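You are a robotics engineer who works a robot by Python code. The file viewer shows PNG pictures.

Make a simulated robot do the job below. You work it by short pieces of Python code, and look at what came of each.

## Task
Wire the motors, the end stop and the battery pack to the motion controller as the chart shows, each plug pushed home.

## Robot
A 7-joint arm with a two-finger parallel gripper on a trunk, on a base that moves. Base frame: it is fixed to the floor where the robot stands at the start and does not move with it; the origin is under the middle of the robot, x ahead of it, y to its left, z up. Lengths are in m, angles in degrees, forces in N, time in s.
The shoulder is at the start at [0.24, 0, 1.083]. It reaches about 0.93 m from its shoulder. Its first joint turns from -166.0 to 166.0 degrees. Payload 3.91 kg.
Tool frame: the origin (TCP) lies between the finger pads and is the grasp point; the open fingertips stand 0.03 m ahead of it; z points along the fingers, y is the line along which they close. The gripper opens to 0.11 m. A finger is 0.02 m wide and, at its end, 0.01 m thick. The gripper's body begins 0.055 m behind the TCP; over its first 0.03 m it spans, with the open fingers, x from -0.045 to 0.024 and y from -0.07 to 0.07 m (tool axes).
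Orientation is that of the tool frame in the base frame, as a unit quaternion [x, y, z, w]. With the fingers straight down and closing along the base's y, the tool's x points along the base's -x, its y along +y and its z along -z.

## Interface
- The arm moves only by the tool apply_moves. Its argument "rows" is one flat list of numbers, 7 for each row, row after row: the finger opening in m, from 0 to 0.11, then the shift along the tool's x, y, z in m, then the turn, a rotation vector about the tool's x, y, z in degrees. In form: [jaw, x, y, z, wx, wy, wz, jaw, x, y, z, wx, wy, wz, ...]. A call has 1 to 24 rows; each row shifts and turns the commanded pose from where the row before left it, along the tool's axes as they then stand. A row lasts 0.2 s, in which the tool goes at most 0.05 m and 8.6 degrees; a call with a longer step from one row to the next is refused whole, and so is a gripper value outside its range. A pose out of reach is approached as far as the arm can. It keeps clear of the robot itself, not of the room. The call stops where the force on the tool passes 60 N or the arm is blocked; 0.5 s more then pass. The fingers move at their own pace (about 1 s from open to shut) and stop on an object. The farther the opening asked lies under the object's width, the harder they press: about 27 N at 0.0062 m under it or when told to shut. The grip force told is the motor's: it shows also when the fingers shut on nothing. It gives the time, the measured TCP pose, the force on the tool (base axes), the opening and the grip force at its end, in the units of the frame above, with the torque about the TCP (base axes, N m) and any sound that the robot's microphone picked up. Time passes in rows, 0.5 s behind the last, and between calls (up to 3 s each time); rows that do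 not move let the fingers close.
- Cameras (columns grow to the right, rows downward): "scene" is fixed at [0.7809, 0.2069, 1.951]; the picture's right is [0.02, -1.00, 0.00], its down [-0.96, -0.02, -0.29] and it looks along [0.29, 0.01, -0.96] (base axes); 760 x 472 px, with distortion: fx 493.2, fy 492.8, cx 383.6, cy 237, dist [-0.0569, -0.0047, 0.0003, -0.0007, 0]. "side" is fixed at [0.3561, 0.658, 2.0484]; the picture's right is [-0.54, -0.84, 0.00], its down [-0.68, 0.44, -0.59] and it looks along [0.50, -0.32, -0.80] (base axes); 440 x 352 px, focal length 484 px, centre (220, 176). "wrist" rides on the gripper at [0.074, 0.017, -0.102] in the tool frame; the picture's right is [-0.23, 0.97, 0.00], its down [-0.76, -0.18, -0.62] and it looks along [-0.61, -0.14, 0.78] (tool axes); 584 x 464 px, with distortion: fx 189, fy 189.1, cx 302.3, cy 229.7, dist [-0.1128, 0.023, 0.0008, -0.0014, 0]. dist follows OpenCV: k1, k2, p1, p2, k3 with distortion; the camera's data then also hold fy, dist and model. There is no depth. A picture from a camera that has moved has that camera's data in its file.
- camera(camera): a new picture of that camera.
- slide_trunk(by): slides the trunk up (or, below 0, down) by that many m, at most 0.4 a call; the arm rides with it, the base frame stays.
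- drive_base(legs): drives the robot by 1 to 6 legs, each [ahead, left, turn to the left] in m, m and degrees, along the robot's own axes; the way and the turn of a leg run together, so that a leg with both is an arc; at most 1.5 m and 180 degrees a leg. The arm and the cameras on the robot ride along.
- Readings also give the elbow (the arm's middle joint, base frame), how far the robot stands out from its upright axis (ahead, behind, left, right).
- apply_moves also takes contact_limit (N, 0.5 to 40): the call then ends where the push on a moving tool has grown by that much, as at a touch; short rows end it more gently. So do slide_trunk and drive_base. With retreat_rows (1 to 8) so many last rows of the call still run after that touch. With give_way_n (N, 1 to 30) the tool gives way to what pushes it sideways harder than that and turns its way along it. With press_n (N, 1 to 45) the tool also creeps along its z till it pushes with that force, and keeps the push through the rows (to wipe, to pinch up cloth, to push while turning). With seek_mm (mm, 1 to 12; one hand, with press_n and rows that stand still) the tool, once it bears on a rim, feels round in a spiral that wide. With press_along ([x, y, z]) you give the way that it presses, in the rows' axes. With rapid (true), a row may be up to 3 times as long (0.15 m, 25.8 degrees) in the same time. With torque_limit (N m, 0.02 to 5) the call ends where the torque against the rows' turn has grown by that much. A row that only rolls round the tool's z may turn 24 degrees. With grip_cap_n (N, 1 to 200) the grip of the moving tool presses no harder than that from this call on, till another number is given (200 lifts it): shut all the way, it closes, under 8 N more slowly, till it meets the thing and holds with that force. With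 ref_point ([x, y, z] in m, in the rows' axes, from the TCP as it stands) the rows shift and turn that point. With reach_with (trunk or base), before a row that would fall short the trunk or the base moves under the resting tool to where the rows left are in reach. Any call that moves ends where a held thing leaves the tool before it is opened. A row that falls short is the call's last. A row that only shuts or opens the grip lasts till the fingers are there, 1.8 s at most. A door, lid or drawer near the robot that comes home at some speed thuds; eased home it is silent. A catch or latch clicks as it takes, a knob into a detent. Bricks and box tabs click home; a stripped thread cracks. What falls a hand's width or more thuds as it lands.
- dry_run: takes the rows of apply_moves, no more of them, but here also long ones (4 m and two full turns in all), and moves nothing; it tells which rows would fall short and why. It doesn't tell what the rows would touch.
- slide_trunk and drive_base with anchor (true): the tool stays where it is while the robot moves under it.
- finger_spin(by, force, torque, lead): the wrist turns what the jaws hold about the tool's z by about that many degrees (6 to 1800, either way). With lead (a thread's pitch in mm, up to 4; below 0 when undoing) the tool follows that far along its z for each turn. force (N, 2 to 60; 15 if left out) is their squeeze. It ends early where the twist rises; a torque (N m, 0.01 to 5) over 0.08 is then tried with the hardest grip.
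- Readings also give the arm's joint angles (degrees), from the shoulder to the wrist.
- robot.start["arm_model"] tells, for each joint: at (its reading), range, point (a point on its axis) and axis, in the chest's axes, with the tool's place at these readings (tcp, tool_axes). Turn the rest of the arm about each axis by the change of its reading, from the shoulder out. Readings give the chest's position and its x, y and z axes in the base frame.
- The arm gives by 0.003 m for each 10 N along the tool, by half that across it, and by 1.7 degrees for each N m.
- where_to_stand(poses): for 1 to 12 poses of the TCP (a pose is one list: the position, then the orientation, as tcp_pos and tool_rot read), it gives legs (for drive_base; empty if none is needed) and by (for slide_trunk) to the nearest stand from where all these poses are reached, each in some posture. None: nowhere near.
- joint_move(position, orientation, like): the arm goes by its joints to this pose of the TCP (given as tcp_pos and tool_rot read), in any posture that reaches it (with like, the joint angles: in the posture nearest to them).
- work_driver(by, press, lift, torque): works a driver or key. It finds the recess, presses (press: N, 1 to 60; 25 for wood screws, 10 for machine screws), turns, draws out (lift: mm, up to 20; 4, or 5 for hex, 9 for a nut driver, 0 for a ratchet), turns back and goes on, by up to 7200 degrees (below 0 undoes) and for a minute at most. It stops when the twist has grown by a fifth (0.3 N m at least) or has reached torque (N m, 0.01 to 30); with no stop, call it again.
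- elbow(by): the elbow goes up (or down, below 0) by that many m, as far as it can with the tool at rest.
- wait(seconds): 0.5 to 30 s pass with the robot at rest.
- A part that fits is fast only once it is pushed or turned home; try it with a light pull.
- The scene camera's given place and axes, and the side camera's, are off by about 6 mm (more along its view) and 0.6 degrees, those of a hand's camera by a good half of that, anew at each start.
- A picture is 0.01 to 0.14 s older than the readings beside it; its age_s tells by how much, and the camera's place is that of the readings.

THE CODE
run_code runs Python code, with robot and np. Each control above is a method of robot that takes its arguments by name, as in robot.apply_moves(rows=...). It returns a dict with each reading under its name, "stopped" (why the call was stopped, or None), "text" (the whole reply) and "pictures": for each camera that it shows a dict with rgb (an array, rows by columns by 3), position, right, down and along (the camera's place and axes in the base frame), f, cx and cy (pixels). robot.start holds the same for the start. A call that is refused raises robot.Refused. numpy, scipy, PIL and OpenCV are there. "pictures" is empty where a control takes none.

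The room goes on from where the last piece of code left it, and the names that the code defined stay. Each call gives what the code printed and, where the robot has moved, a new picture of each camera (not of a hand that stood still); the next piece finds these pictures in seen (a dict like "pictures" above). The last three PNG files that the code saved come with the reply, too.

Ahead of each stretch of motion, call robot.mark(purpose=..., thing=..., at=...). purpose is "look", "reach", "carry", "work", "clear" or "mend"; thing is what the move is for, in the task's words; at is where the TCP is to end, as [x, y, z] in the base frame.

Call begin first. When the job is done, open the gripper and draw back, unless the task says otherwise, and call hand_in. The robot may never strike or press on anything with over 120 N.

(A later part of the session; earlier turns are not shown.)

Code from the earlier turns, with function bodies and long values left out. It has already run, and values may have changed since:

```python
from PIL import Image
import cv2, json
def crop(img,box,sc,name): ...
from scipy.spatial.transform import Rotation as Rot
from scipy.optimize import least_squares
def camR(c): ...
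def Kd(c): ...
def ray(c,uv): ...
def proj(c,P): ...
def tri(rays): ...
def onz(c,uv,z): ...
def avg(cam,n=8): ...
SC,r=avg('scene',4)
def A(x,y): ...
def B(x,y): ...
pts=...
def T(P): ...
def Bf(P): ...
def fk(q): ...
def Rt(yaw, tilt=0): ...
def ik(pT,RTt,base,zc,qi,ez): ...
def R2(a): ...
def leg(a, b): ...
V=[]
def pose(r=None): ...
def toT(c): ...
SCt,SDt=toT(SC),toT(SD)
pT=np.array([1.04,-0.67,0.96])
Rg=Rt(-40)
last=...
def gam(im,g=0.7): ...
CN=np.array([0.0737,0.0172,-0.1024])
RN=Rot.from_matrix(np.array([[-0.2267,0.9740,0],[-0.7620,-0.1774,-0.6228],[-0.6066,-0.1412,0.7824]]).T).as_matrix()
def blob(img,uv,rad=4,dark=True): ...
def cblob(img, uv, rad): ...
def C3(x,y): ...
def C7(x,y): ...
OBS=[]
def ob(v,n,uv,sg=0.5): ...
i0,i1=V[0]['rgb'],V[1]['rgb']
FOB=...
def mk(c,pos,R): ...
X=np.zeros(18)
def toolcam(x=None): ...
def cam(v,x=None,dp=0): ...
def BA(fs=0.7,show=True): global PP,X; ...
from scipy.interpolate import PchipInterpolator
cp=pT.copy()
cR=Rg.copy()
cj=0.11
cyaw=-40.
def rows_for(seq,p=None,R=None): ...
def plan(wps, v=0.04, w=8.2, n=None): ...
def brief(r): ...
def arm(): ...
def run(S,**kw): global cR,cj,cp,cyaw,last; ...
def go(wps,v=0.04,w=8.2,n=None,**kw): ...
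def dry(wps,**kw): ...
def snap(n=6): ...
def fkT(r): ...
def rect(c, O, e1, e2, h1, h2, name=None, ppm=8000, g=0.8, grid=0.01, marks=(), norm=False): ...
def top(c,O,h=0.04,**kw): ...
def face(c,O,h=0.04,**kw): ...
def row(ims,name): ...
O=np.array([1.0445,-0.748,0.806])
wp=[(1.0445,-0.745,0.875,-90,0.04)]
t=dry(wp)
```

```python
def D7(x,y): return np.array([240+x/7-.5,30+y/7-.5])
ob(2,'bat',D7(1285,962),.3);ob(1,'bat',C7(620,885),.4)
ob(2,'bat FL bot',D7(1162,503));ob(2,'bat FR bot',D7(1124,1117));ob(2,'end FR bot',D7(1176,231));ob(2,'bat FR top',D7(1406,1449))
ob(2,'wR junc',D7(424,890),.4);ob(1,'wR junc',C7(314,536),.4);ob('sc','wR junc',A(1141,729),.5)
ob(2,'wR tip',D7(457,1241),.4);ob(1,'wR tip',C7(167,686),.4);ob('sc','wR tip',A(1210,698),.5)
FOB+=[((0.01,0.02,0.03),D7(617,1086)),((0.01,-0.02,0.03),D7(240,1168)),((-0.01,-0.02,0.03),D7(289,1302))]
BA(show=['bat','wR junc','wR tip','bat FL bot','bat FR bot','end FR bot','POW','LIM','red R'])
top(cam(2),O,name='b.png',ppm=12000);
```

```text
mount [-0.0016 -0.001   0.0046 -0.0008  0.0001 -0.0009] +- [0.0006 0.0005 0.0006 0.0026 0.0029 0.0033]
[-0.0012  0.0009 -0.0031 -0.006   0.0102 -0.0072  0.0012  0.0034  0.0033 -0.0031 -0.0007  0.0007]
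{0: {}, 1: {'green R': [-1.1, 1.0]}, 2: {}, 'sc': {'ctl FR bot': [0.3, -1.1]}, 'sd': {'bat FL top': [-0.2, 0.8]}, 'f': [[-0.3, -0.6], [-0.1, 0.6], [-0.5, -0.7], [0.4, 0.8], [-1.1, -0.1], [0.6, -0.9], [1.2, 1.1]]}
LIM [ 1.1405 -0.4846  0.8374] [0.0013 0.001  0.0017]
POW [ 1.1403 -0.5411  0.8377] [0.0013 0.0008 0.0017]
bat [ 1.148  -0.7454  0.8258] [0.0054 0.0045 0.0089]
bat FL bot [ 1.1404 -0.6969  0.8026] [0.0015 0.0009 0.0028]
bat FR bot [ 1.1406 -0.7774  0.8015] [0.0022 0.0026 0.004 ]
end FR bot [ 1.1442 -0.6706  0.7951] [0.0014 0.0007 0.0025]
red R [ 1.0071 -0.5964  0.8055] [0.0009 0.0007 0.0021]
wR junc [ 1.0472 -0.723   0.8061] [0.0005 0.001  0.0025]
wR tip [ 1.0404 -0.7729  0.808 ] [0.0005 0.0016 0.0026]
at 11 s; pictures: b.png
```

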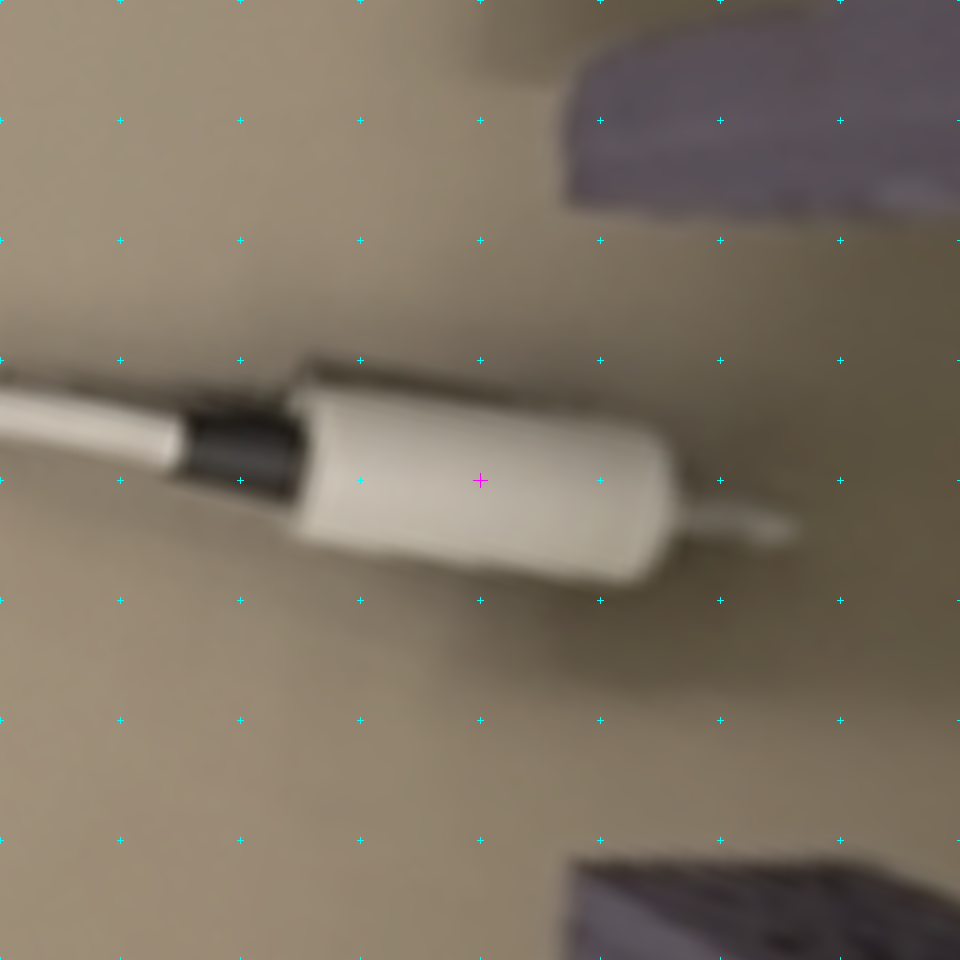

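```python
g=(1.0441,-0.7455)
S=plan([(g[0],g[1],0.850,-98,0.032),(g[0],g[1],0.8325,-98,0.032)],v=0.014)
run(S); snap()
top(cam(-1),O,name='b.png',ppm=12000);
if abs(last['force'][2])<3:
    run([(g[0],g[1],0.8325,-98,0.0)]); snap()
    top(cam(-1),O,name='c.png',ppm=12000);
```

```text
t 12.1 p [ 1.044  -0.7469  0.8338] p-cmd mm [-0.1 -1.4  1.3] rot [ 0.3 -0.  -0. ] F [-0.8 -0.3  0.3] Tq [-0.01 -0.02  0.  ] open 0.0322 ff 0.0 stop None
view 3 read [ 1.044  -0.7469  0.8338] cam [ 1.0452 -0.7458  0.8327] cmd [ 1.0441 -0.7455  0.8325] fk [ 1.0439 -0.7457  0.8336] rot [ 0.27  0.07 -0.15]
t 13.1 p [ 1.044  -0.7469  0.8337] p-cmd mm [-0.1 -1.4  1.2] rot [ 0.1  0.  -0. ] F [-0.4 -0.4  0.1] Tq [ 0.03 -0.03  0.01] open 0.0114 ff 27.1 stop None
   > mean force: [0.16, 0.08, 0.27]
view 4 read [ 1.044  -0.7469  0.8337] cam [ 1.0452 -0.7458  0.8326] cmd [ 1.0441 -0.7455  0.8325] fk [ 1.0442 -0.7458  0.8336] rot [ 0.27  0.07 -0.15]
at 13 s; pictures: scene, wrist, side, b.png, c.png
```

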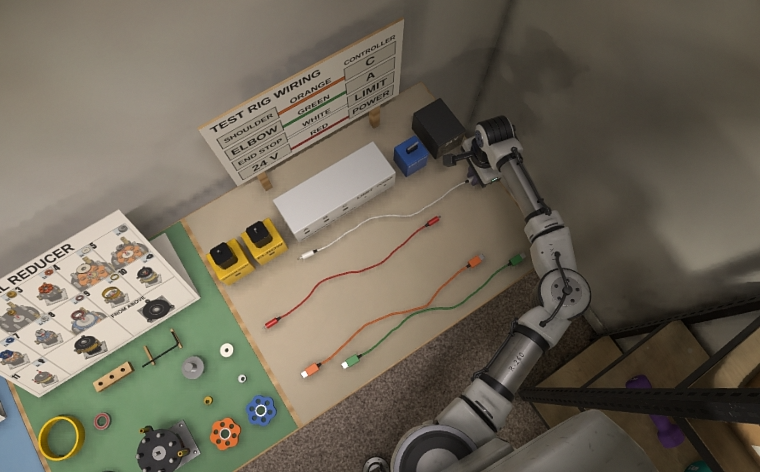

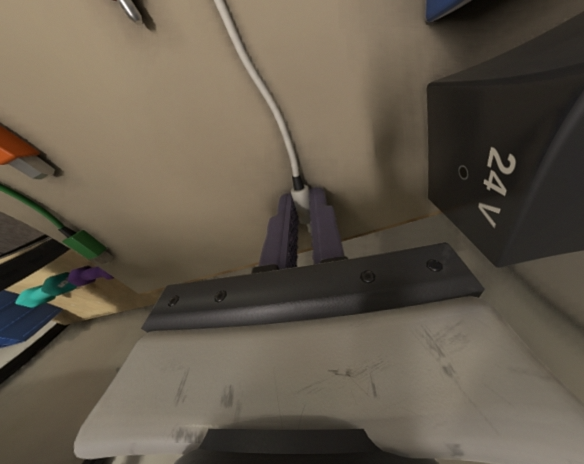

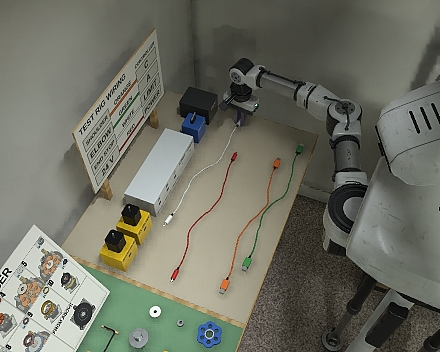

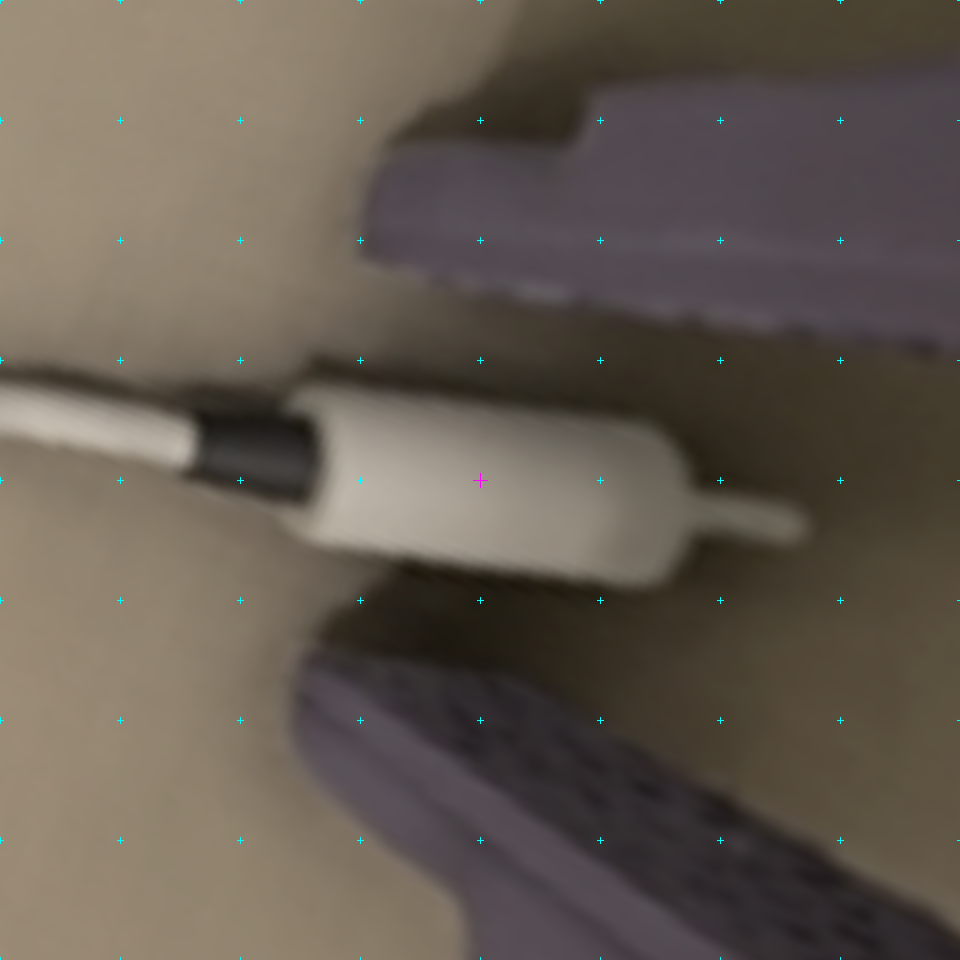

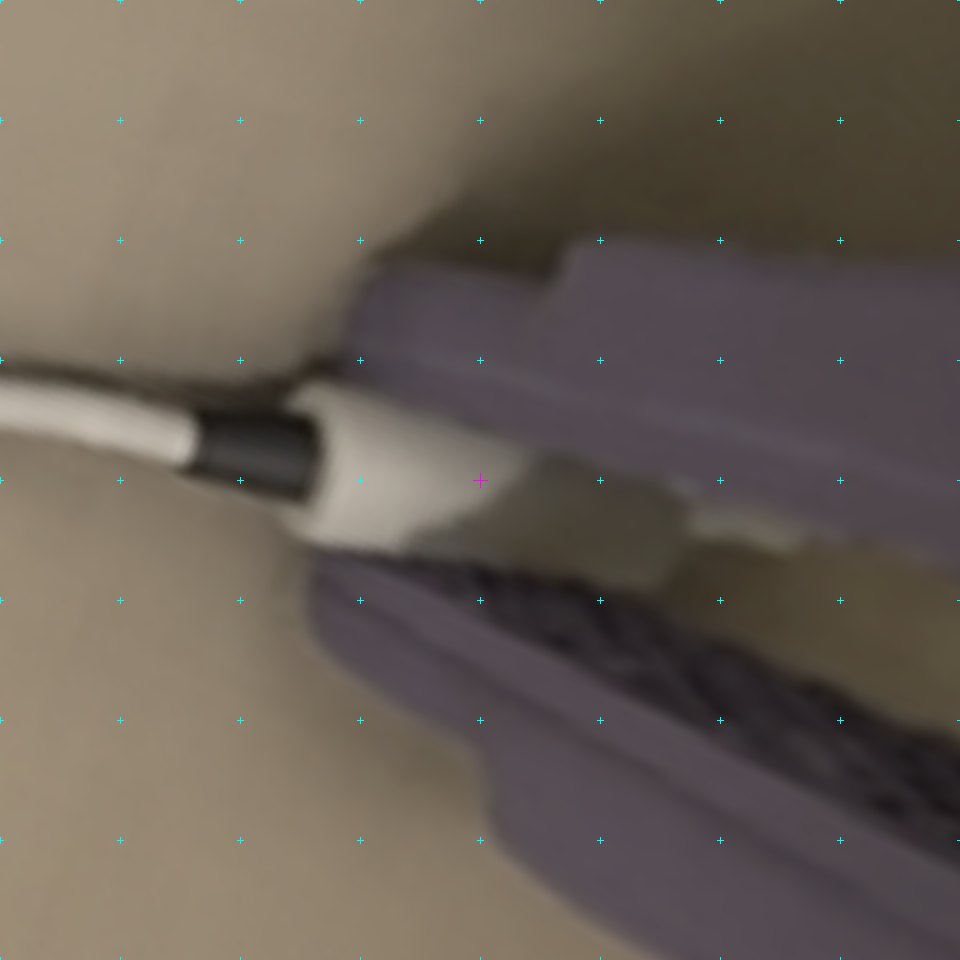

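```python
def tp(v,O,px,py,ppm=12000,h=0.04): return proj(cam(v),np.array(O)+np.array([h-py/ppm,h-px/ppm,0]))[0]
def fp(v,O,px,py,ppm=12000,h=0.04): return proj(cam(v),np.array(O)+np.array([0,h-px/ppm,h-py/ppm]))[0]
ob(3,'wR junc',tp(3,O,187,445),.4);ob(3,'wR tip',tp(3,O,808,527),.4)
for c in V[2:]: c['pn']=(c['pn']*2+fkT({'chest position':[0.5722,0.0659,1.0825],'chest axes':last['chest axes'],'joint angles':c['q']})*2)/4
robot.mark(purpose='carry',thing='white cable plug to the end stop',at=Bf([1.124,-0.638,0.863]).tolist())
go([(1.046,-0.738,0.858,-90,0),(1.062,-0.665,0.868,-35,0),(1.092,-0.629,0.864,0,0)]);arm();snap()
Oe=np.array([1.1405,-0.638,0.838])
face(cam(-1),Oe,name='a.png',ppm=12000,g=.6)
face(cam(3),(1.1405,-0.738,0.838),.05,g=.6,norm=(0.1,90),ppm=10000,name='b.png');
```

```text
t 16.2 p [ 1.0923 -0.6293  0.8639] p-cmd mm [ 0.3 -0.3 -0.1] rot [-0.2  0.1 -0.1] F [ 0.2 -0.3 -0.6] Tq [ 0.01 -0.01  0.03] open 0.0115 ff 27.1 stop None
q [71.5, 93.1, -95.1, 80.2, 93.7, -85.6, 4.4] elbow [ 0.7341 -0.6208  1.0917] chest [0.5744, 0.0659, 1.0793]
view 5 read [ 1.0923 -0.6293  0.8639] cam [ 1.0926 -0.6284  0.8647] cmd [ 1.092 -0.629  0.864] fk [ 1.0929 -0.6293  0.8648] rot [-0.19  0.04 -0.12]
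at 16 s; pictures: scene, wrist, side, a.png, b.png
```

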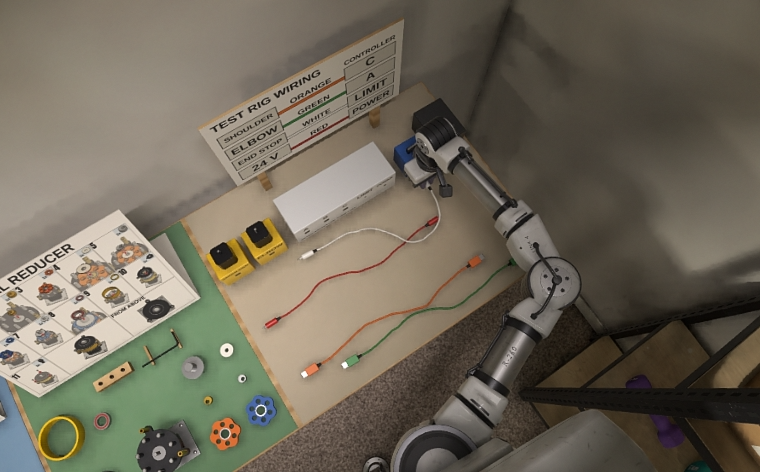

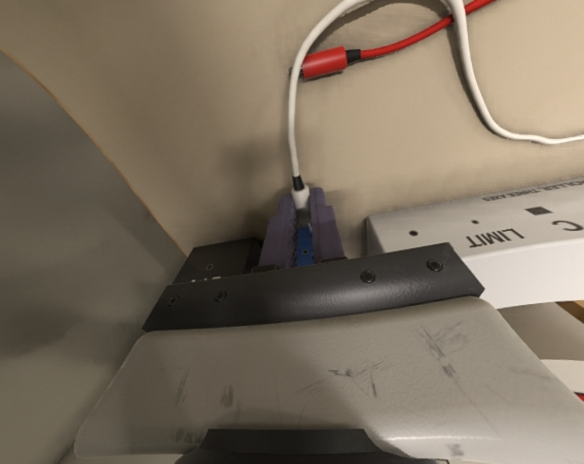

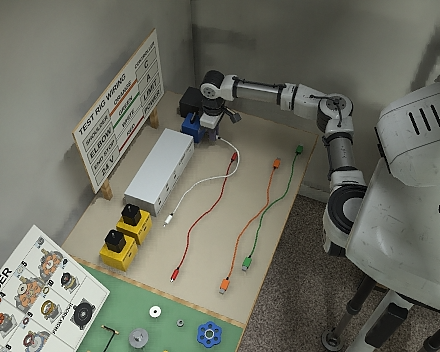

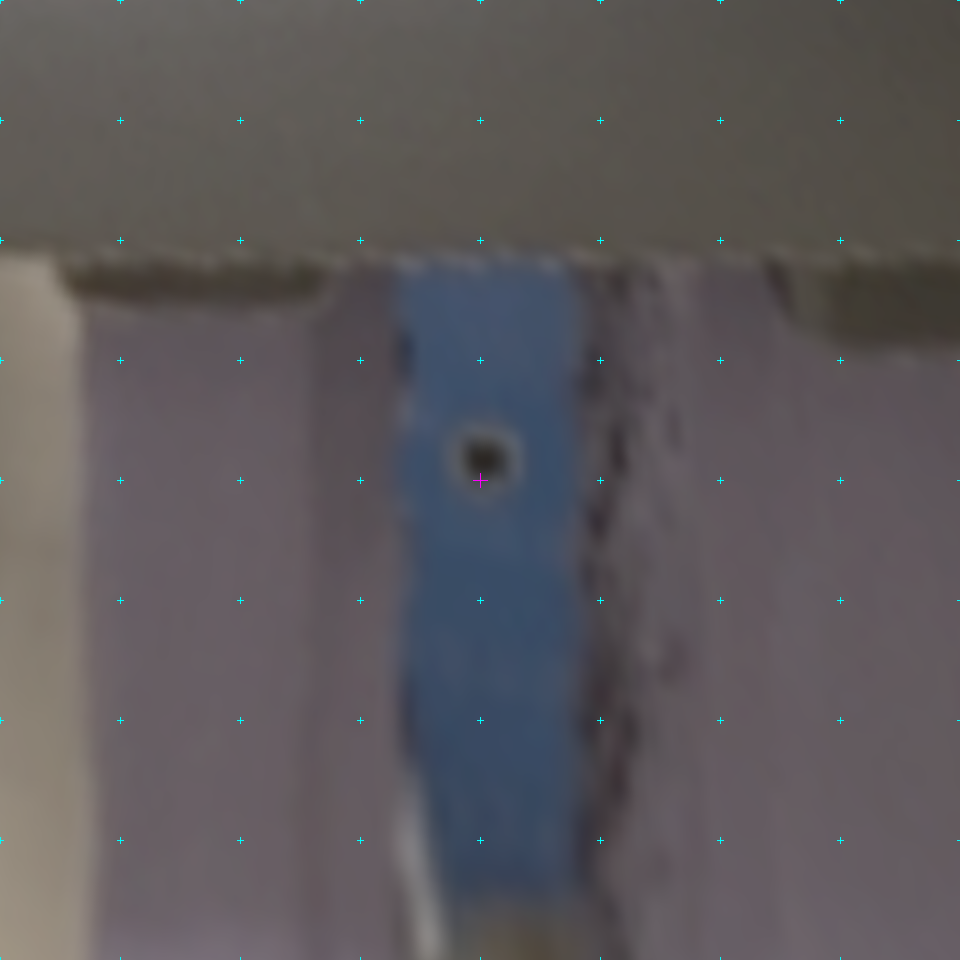

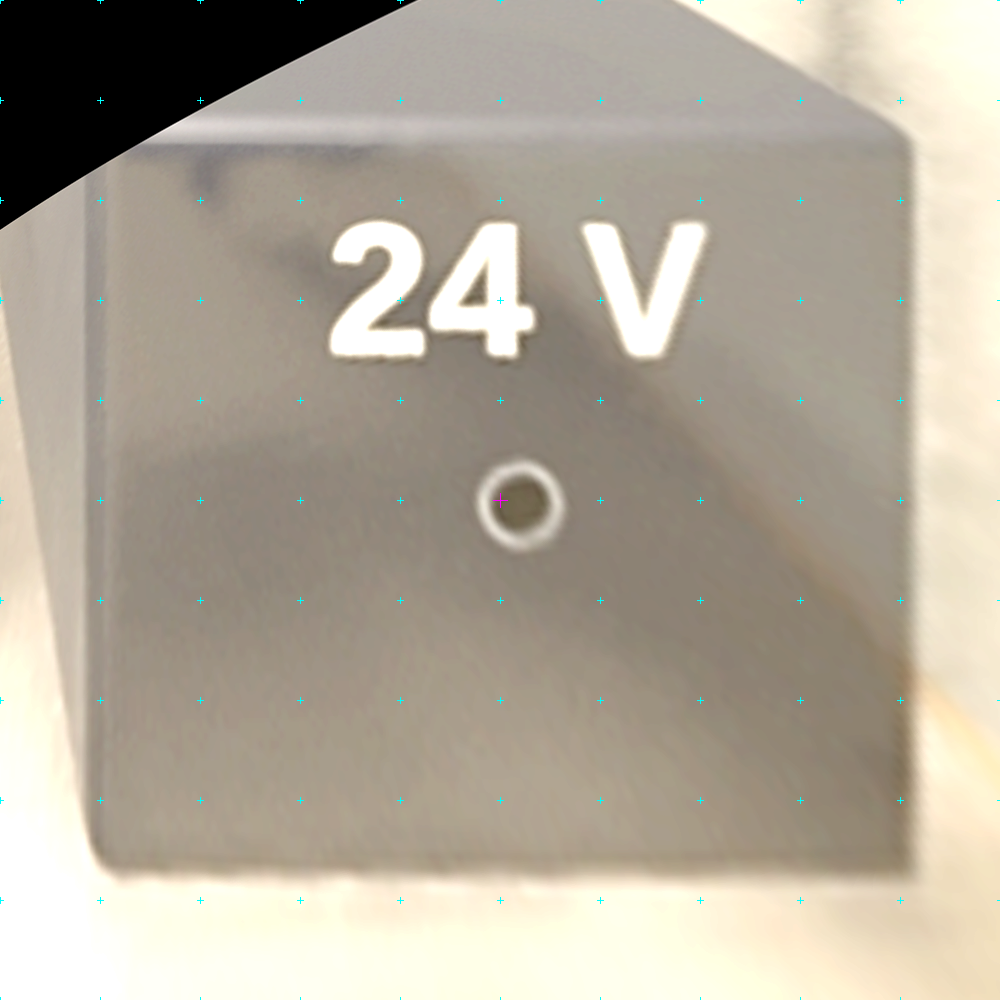

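```python
ob(3,'bat',fp(3,(1.1405,-0.738,0.838),521,504,10000,.05),.25)
i5=V[5]['rgb']
uvE=fp(5,Oe,484,459)
for n,uv,rad in [('POW',(413,233),6),('LIM',(474,222),5),('C',(539,211),15)]: b=blob(i5,uv,rad);print(n,b);ob(5,n,b,.3)
ims=[face(cam(5),(1.1405,y,0.838),.015,g=.6,norm=(0.1,99),ppm=12000,grid=.005) for y in (-0.428,-0.4845,-0.541,-0.74)]
row(ims,'a.png')
b=blob(i5,(209,267),5,dark=False);print(b);ob(5,'bat',b,.4)
BA(show=['bat','wR junc','wR tip','bat FL bot','bat FR bot','end FR bot','POW','LIM','C','red R'])
def onx(c,uv,x):
    o,v=ray(c,uv); return o+v*(x-o[0])/v[0]
for x in (1.1405,1.1415,1.1425): print(onx(cam(5),uvE,x),onx(cam(5),b,x))
def inhand(v,z=0.0265,**kw):
    c=toolcam();c['rgb']=V[v]['rgb']; return rect(c,(0,0,z),(0,-1,0),(-1,0,0),.02,.04,ppm=12000,g=.6,**kw)
row([inhand(3),inhand(4),inhand(5)],'b.png')
for n in('wR tip','wR junc'): print(n,V[4]['Rn'].T@(PP[n]-V[4]['pn']))
```

```text
POW [413.0341 232.7916]
LIM [474.6143 221.5617]
C [537.61  210.379]
[208.9798 266.6706]
mount [-0.0008 -0.001   0.0042 -0.0033  0.001   0.0016] +- [0.0005 0.0005 0.0006 0.0021 0.0025 0.0029]
[-0.0011  0.0004 -0.0034 -0.0058  0.0096 -0.0053  0.0017  0.0019  0.0032 -0.0035 -0.001   0.0029]
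{0: {}, 1: {'green R': [-1.2, 1.1]}, 2: {}, 3: {}, 5: {}, 'sc': {'bat FL bot': [-0.2, 0.8], 'ctl FR bot': [0.3, -1.1]}, 'sd': {'bat FL top': [-0.2, 0.8]}, 'f': [[-0.7, -0.5], [-0.5, 0.6], [-0.2, -0.5], [0.6, 1.0], [-1.2, 0.1], [0.7, -0.6], [1.3, 1.2]]}
C [ 1.1403 -0.4285  0.8396] [0.0009 0.0009 0.0011]
LIM [ 1.14   -0.4851  0.8397] [0.0009 0.0009 0.0012]
POW [ 1.14   -0.5412  0.8395] [0.001  0.0007 0.0013]
bat [ 1.1397 -0.7385  0.8398] [0.0011 0.0011 0.0016]
bat FL bot [ 1.1395 -0.6963  0.8046] [0.0014 0.0008 0.0027]
bat FR bot [ 1.1398 -0.7763  0.8035] [0.0021 0.0025 0.0038]
end FR bot [ 1.1434 -0.6703  0.797 ] [0.0013 0.0006 0.0024]
red R [ 1.0073 -0.596   0.8065] [0.0008 0.0007 0.0021]
wR junc [ 1.0472 -0.7222  0.8068] [0.0004 0.0008 0.002 ]
wR tip [ 1.0404 -0.7728  0.8081] [0.0005 0.0012 0.0018]
[ 1.1405 -0.6384  0.84  ] [ 1.1405 -0.7387  0.84  ]
[ 1.1415 -0.6386  0.8389] [ 1.1415 -0.7398  0.839 ]
[ 1.1425 -0.6388  0.8379] [ 1.1425 -0.7408  0.838 ]
wR tip [-0.0278  0.0001  0.0253]
wR junc [ 0.0233 -0.0003  0.0269]
at 16 s; pictures: a.png, b.png
```

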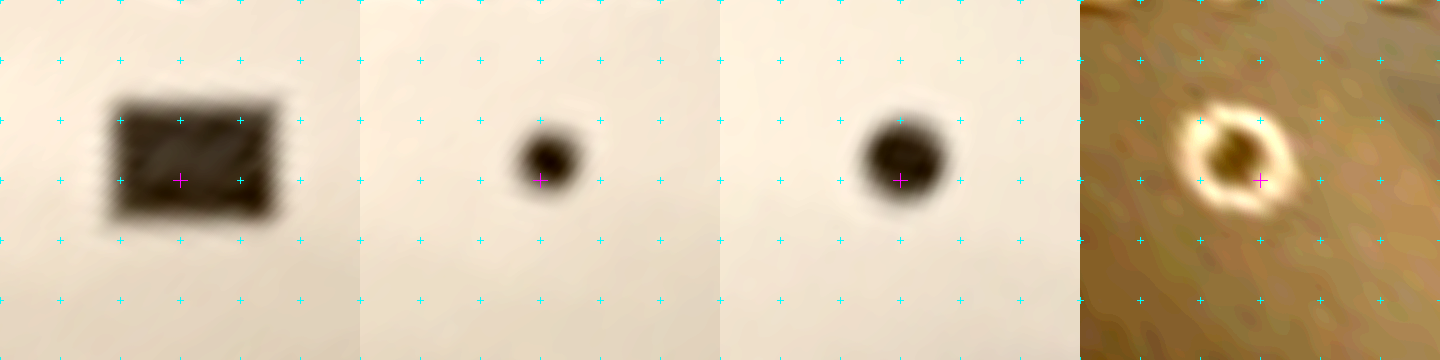

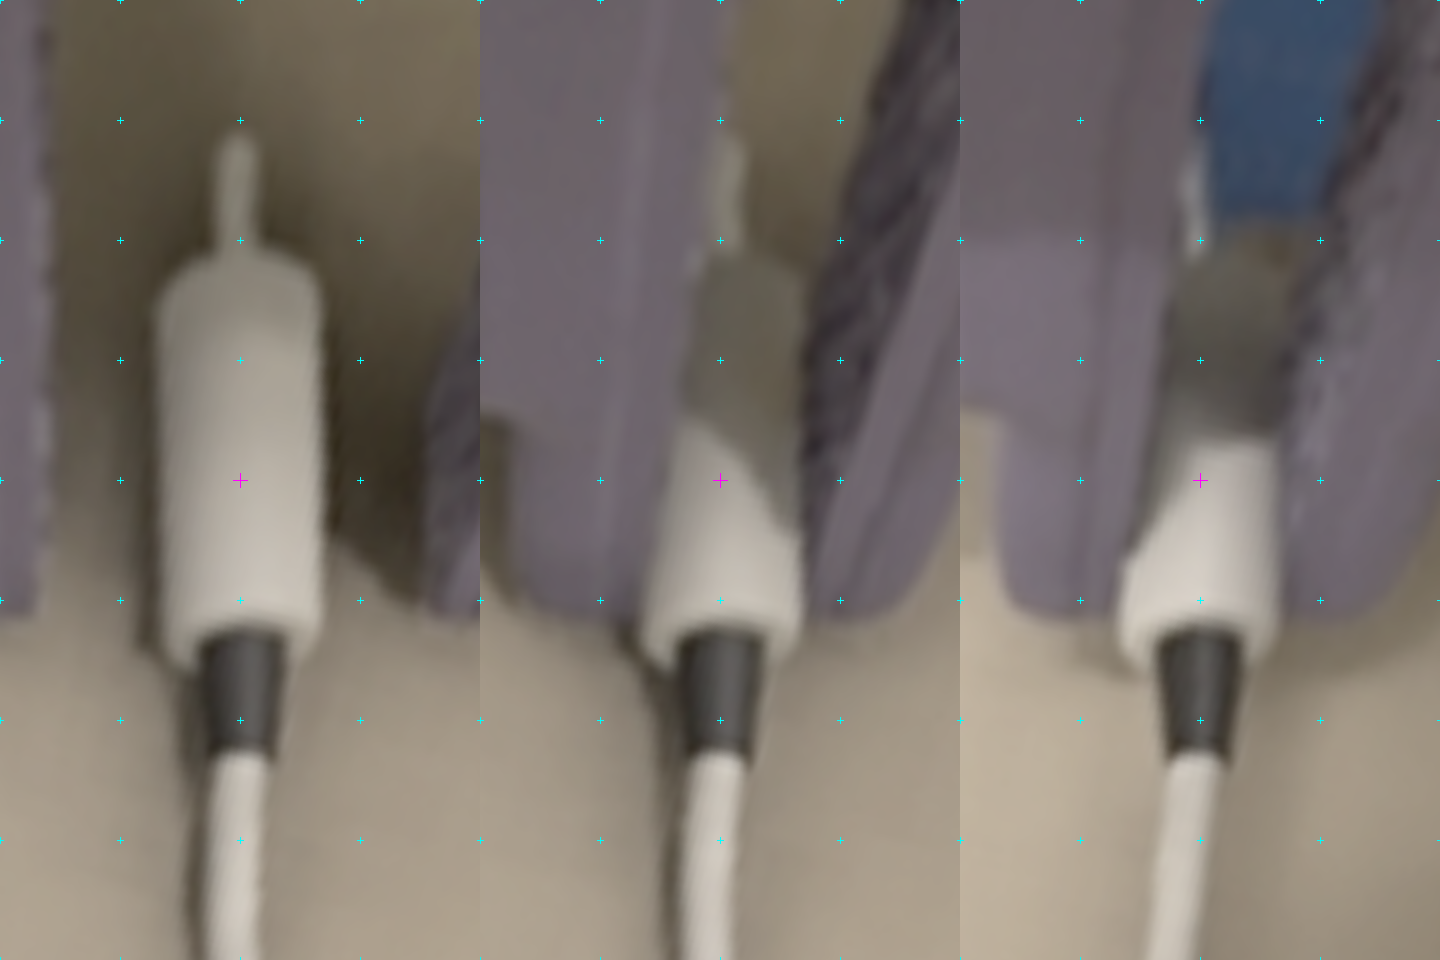

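```python
def est():
    c=toT(last['pictures']['wrist']) if 'wrist' in last.get('pictures',{}) else toT(robot.camera(camera='wrist')['pictures']['wrist'])
    Rn=Rot.from_matrix(camR(c)).as_matrix()@RN.T
    return (T(last['tcp_pos'])+c['position']-Rn@CN+fkT(last))/3,Rn
def sync():
    global cp
    cp=est()[0]; print('sync',cp)
go([(1.106,-0.6384,0.8648,0,0)],v=0.008)
print(est()[0])
robot.mark(purpose='work',thing='white cable plug into the end stop',at=Bf([1.1245,-0.6384,0.865]).tolist())
go([(1.126,-0.6384,0.8648,0,0)],v=0.002,contact_limit=5)
print(est()[0]); snap(); row([inhand(-2),inhand(-1)],'a.png')
```

```text
t 17.4 p [ 1.1056 -0.6384  0.866 ] p-cmd mm [-0.4 -0.   1.2] rot [-0.2  0.1 -0.3] F [-0.2 -0.7  0.1] Tq [0.   0.02 0.  ] open 0.0114 ff 26.8 stop None
[ 1.1059 -0.6386  0.8659]
t 19.2 p [ 1.1132 -0.6383  0.8657] p-cmd mm [-12.8   0.1   0.9] rot [-0.2  0.1 -0.3] F [-1.4 -0.3  0.9] Tq [-0.01 -0.04 -0.01] open 0.0114 ff 27.2 stop stopped in row 7: the force on the tool changed by as much as was asked; the commanded pose now lies on the row's line, as far along as the tool got
   > stopped in row 7: the force on the tool changed by as much as was asked; the commanded pose now lies on the row's line, as far along as the tool got
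[ 1.1136 -0.6381  0.8655]
view 6 read [ 1.1132 -0.6383  0.8657] cam [ 1.1132 -0.6384  0.8648] cmd [ 1.126  -0.6384  0.8648] fk [ 1.1144 -0.6376  0.866 ] rot [-0.22 -0.01 -0.28]
at 19 s; pictures: scene, wrist, side, a.png
```

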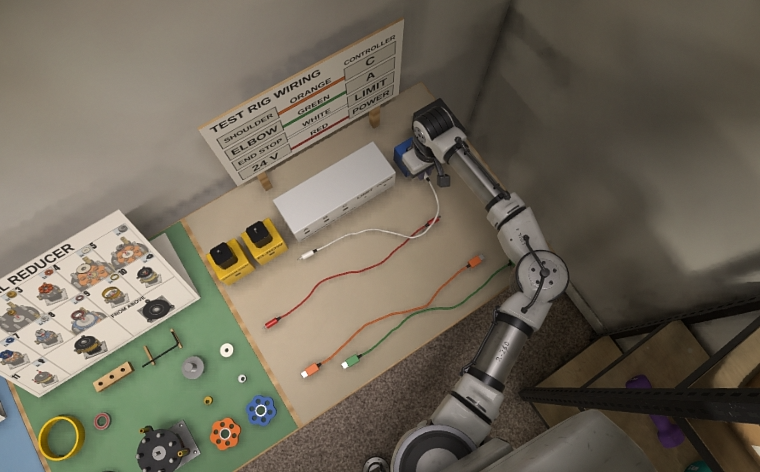

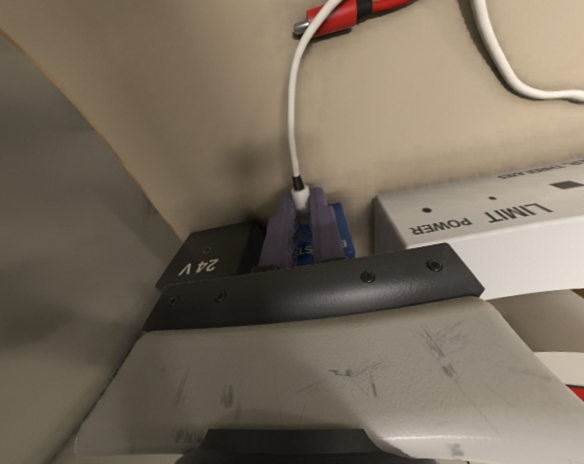

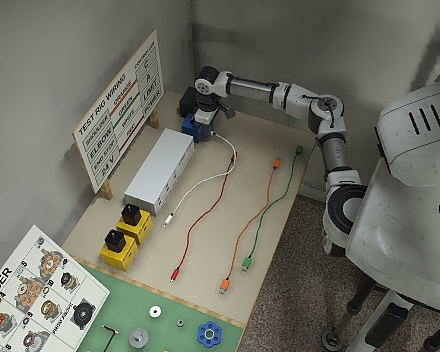

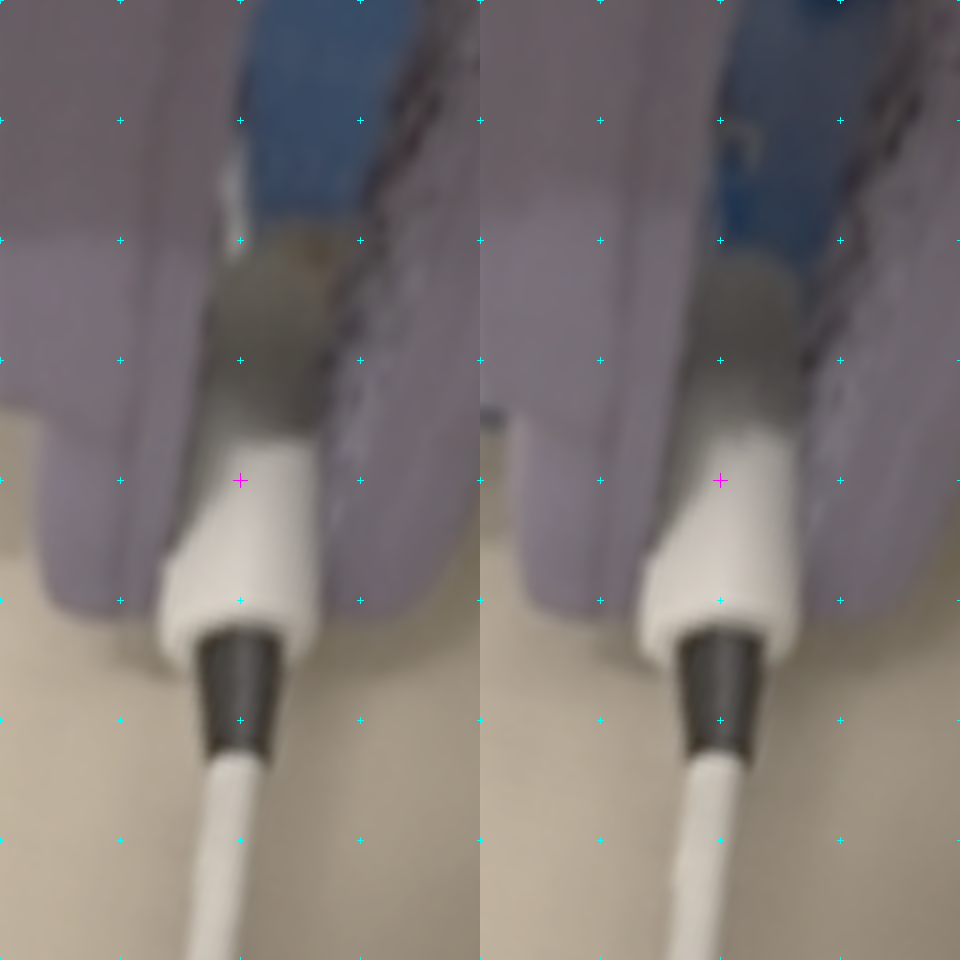

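```python
def seek(press=15,mm=3,n=4):
    global last
    last=robot.apply_moves(rows=[0,0,0,0,0,0,0]*n,press_n=press,press_along=[-1,0,0],seek_mm=mm); brief(last); print('est',est()[0])
cp[0]=1.1135
seek(); snap(); row([inhand(-2),inhand(-1)],'a.png')
```

```text
t 23.2 p [ 1.1272 -0.6385  0.8679] p-cmd mm [13.7 -0.1  3.1] rot [0.6 4.1 0.1] F [-5.2  0.9  2.1] Tq [ 0.03 -0.01  0.05] open 0.0118 ff 27.1 stop stopped in row 4: it sank and bears again, or is held from two sides; the commanded pose is now the measured one
   > mean force: [-6.24, -3.75, 1.59]
   > the tool went since the first touch: [0.0116, 0.0075, 0.0022]
   > heard: snap
   > stopped in row 4: it sank and bears again, or is held from two sides; the commanded pose is now the measured one
est [ 1.1278 -0.638   0.868 ]
view 7 read [ 1.1272 -0.6385  0.8679] cam [ 1.1275 -0.6379  0.8677] cmd [ 1.1135 -0.6384  0.8648] fk [ 1.1287 -0.6377  0.8684] rot [ 0.72  4.1  -0.02]
at 23 s; pictures: scene, wrist, side, a.png
```

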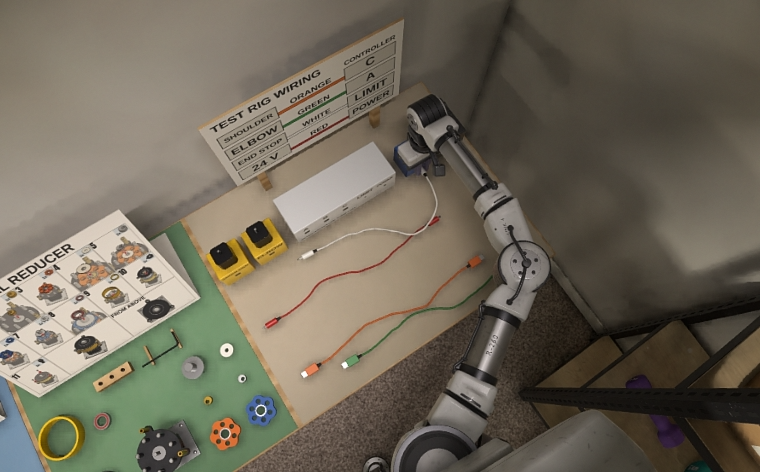

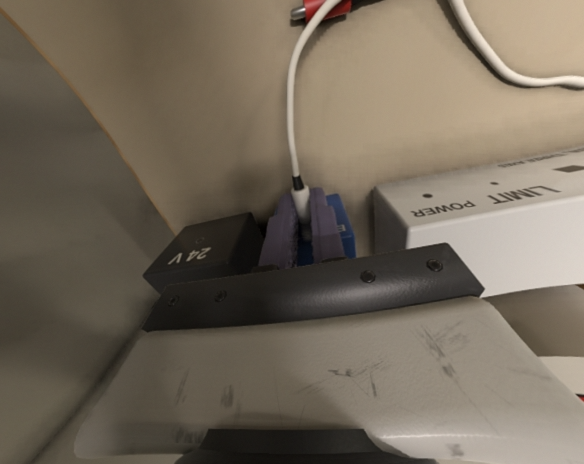

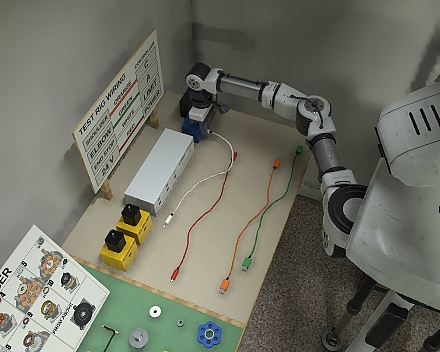

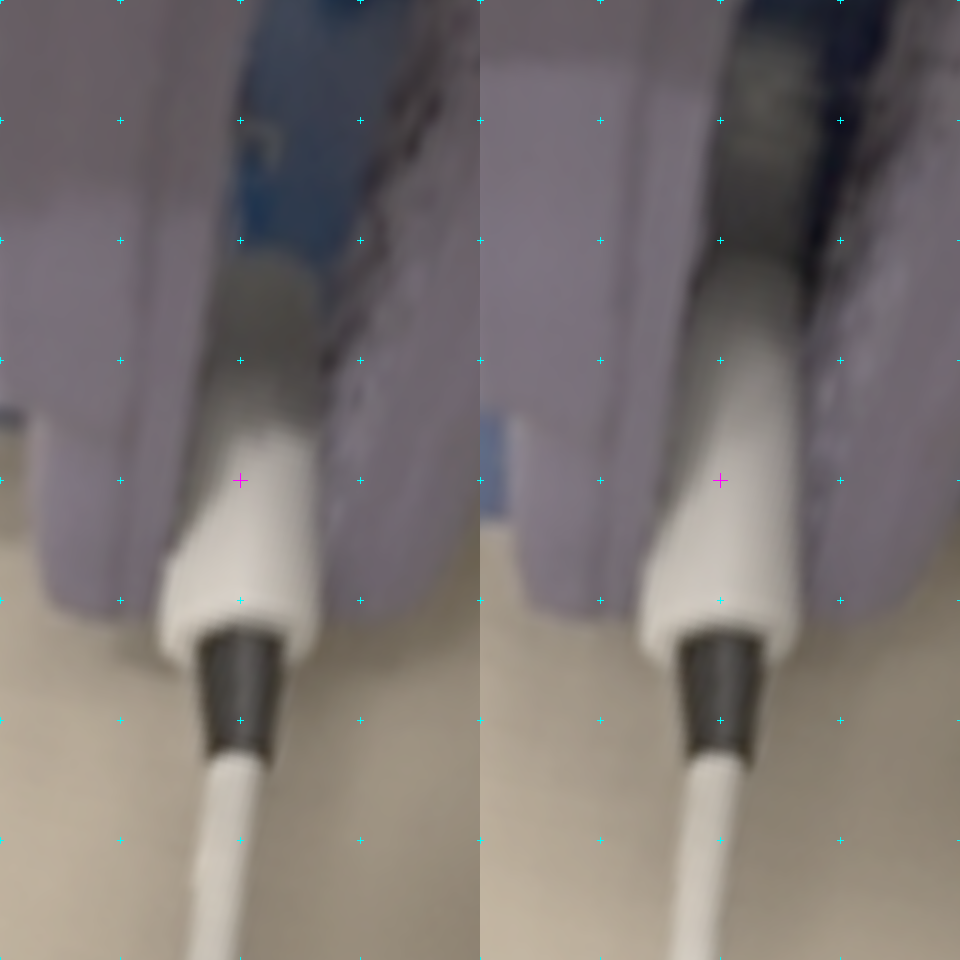

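```python
def sync():
    global cp,cR
    cp,cR=est(); print('sync',cp)
def tip(loc):
    p,R=est(); return p+R@np.array(loc)
sync(); a=tip((-0.016,0,0.026)); print('body front',a)
robot.mark(purpose='work',thing='white cable plug in the end stop: light pull',at=Bf(cp).tolist())
last=robot.apply_moves(rows=[0,0.0005,0,0,0,0,0]*2+[0,0,0,0,0,0,0]*3); brief(last); print(tip((-0.016,0,0.026))-a)
```

```text
sync [ 1.1278 -0.638   0.868 ]
body front [ 1.1419 -0.6377  0.8409]
t 24.3 p [ 1.1271 -0.6385  0.8679] p-cmd mm [-0.7 -0.5 -0.1] rot [-0.1 -0.2  0.1] F [ 0.2 -0.1  1.7] Tq [ 0.01 -0.13  0.03] open 0.0118 ff 27.1 stop None
   > mean force: [-0.32, -0.64, 2.23]
[-0.0001  0.     -0.0002]
at 24 s; pictures: scene, wrist, side
```

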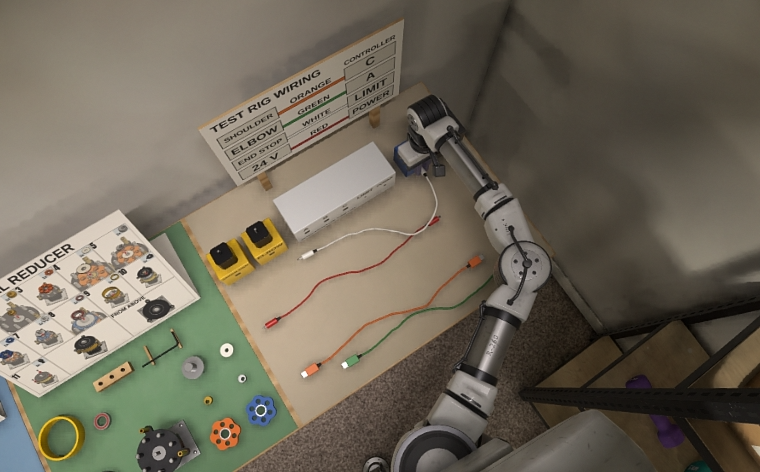

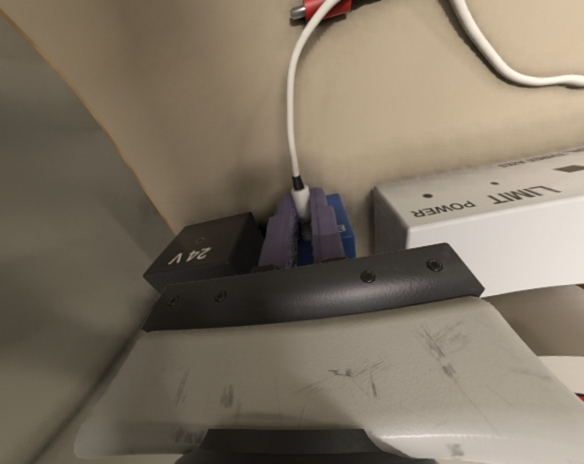

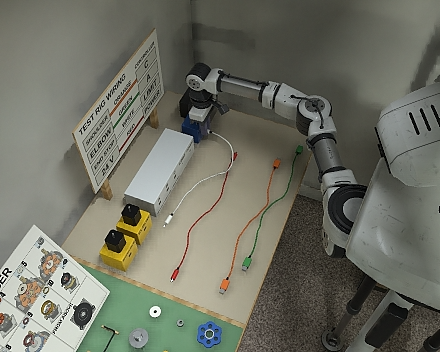

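```python
print(last.keys())
last=robot.apply_moves(rows=[0,0.0005,0,0,0,0,0]+[0,0,0,0,0,0,0]*3); brief(last); print(tip((-0.016,0,0.026))-a, T(last['mean force']))
def ext(name,n=3):
    c=cam({'scene':'sc','side':'sd'}[name]); c['rgb']=avg(name,n)[0]['rgb']; return c
snap()
Or=np.array([1.007,-0.58,0.809])
row([top(ext('scene'),Or,.1,ppm=3500,grid=.02),top(ext('side'),Or,.1,ppm=3500,grid=.02)],'a.png')
row([top(cam(5),Or,.1,ppm=3500,grid=.02),top(cam(-1),Or,.1,ppm=3500,grid=.02)],'b.png')
```

```text
dict_keys(['stopped', 'text', 'time_s', 'tcp_pos', 'tool_rot', 'force', 'mean force', 'ft_torque', 'opening', 'finger_force', 'joint angles', 'elbow', "joints allow a turn about the tool's z of", 'trunk travel left (down, up)', 'robot x, y, heading', 'stands out', 'chest position', 'chest axes', 'pictures'])
t 25.2 p [ 1.1271 -0.6385  0.8679] p-cmd mm [-0.7 -0.5 -0.1] rot [-0.1 -0.2  0.2] F [ 0.3 -0.3  2.4] Tq [-0.01 -0.1   0.03] open 0.0118 ff 27.4 stop None
   > mean force: [-0.24, 0.23, 2.6]
[-0.      0.     -0.0002] [-0.0664  0.3257  2.6   ]
view 8 read [ 1.1271 -0.6385  0.8679] cam [ 1.1274 -0.6378  0.867 ] cmd [ 1.1278 -0.638   0.868 ] fk [ 1.1286 -0.6375  0.8684] rot [-0.17 -0.17  0.02]
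at 25 s; pictures: scene, wrist, side, a.png, b.png
```

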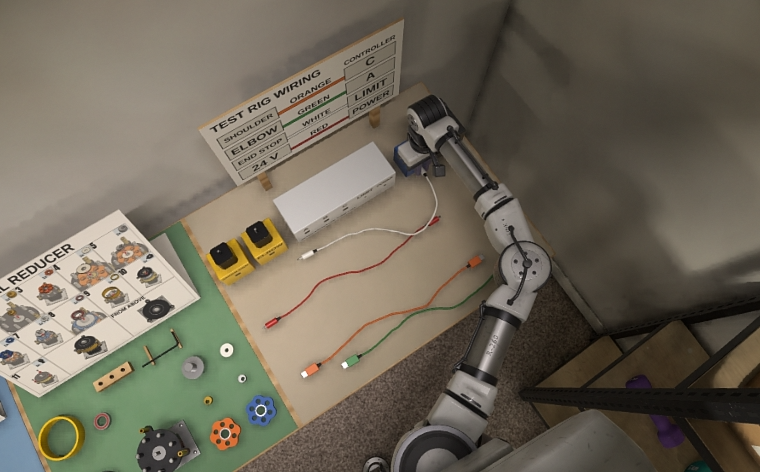

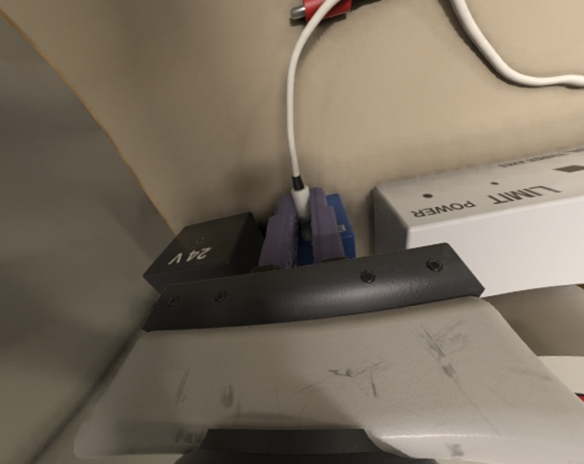

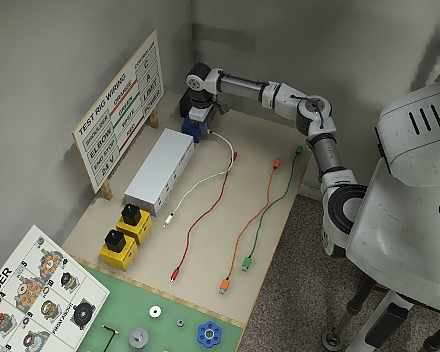

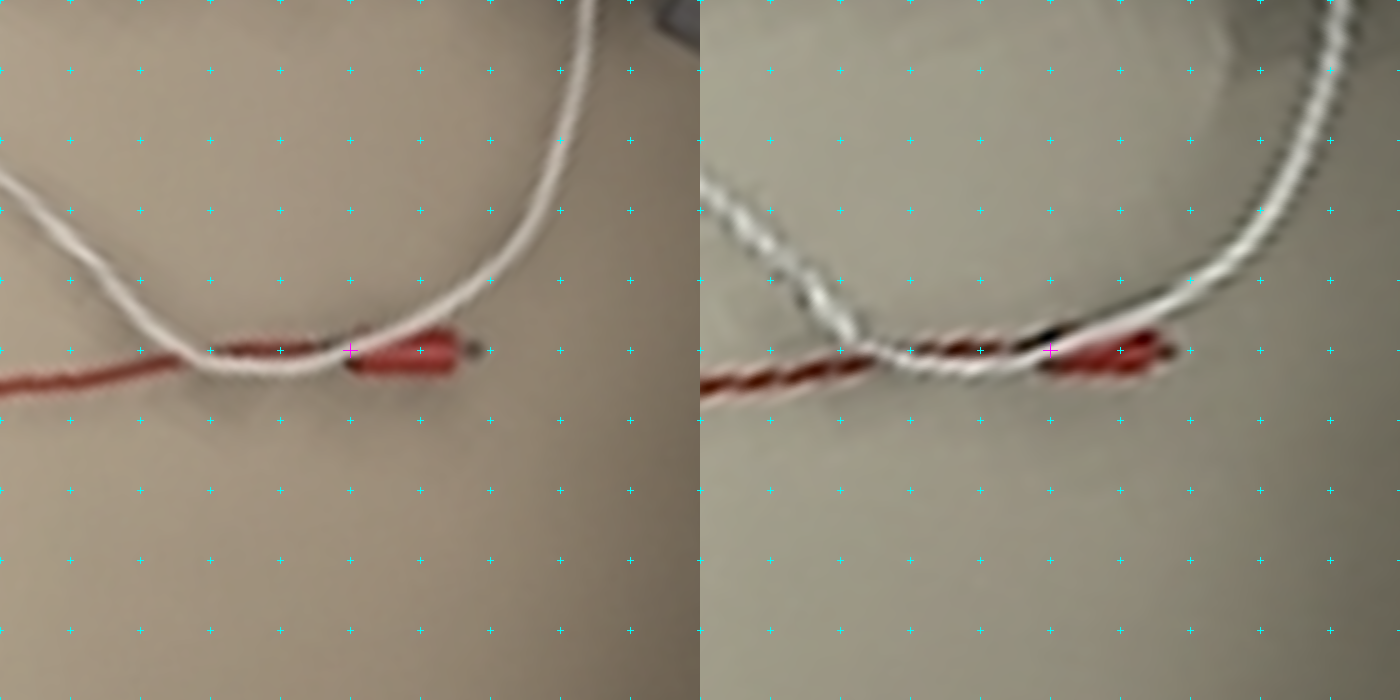

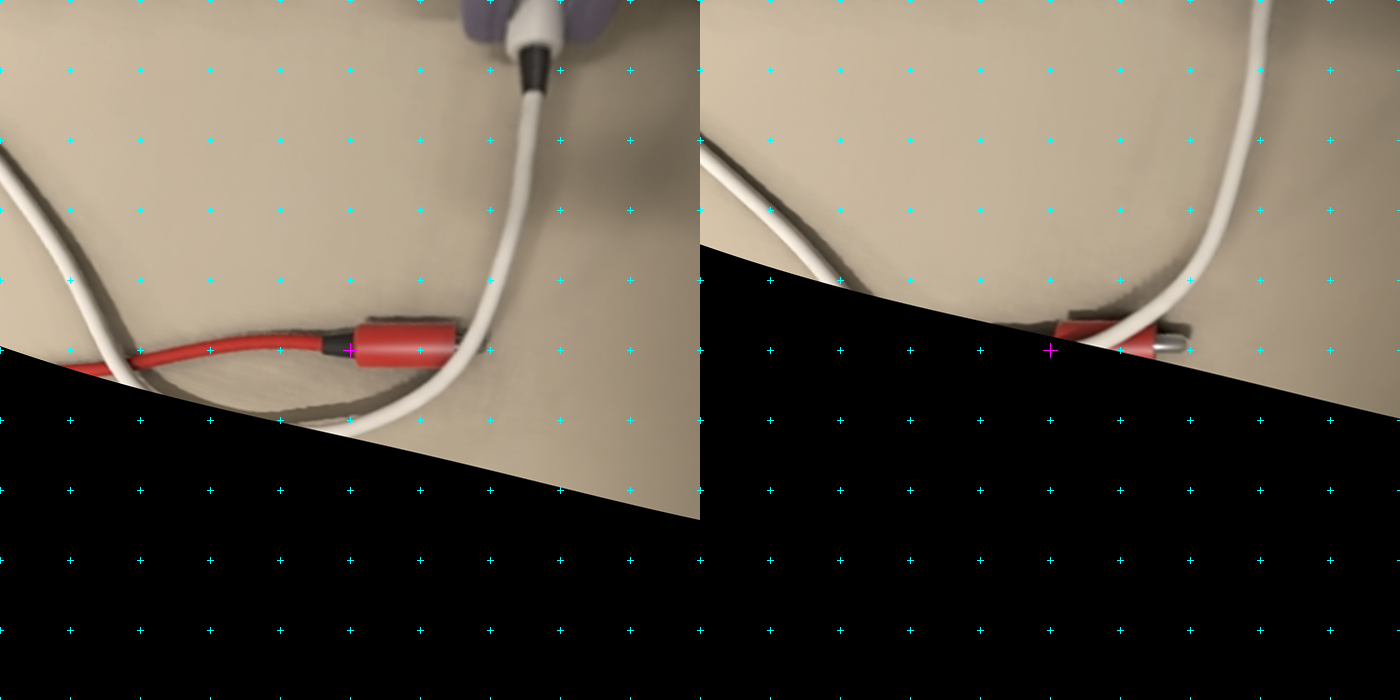

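```python
last=robot.apply_moves(rows=[0,0.00025,0,0,0,0,0]*8,contact_limit=2); brief(last); print(tip((-0.016,0,0.026))-a)
```

```text
t 26.2 p [ 1.127  -0.6384  0.8678] p-cmd mm [-0.8 -0.4 -0.2] rot [-0.1 -0.3  0. ] F [0.4 0.3 0.6] Tq [ 0.02 -0.08  0.02] open 0.0118 ff 26.8 stop stopped in row 2: the force on the tool changed by as much as was asked; the commanded pose now lies on the row's line, as far along as the tool got
   > stopped in row 2: the force on the tool changed by as much as was asked; the commanded pose now lies on the row's line, as far along as the tool got
[ 0.0003 -0.     -0.0001]
at 26 s; pictures: scene, wrist, side
```

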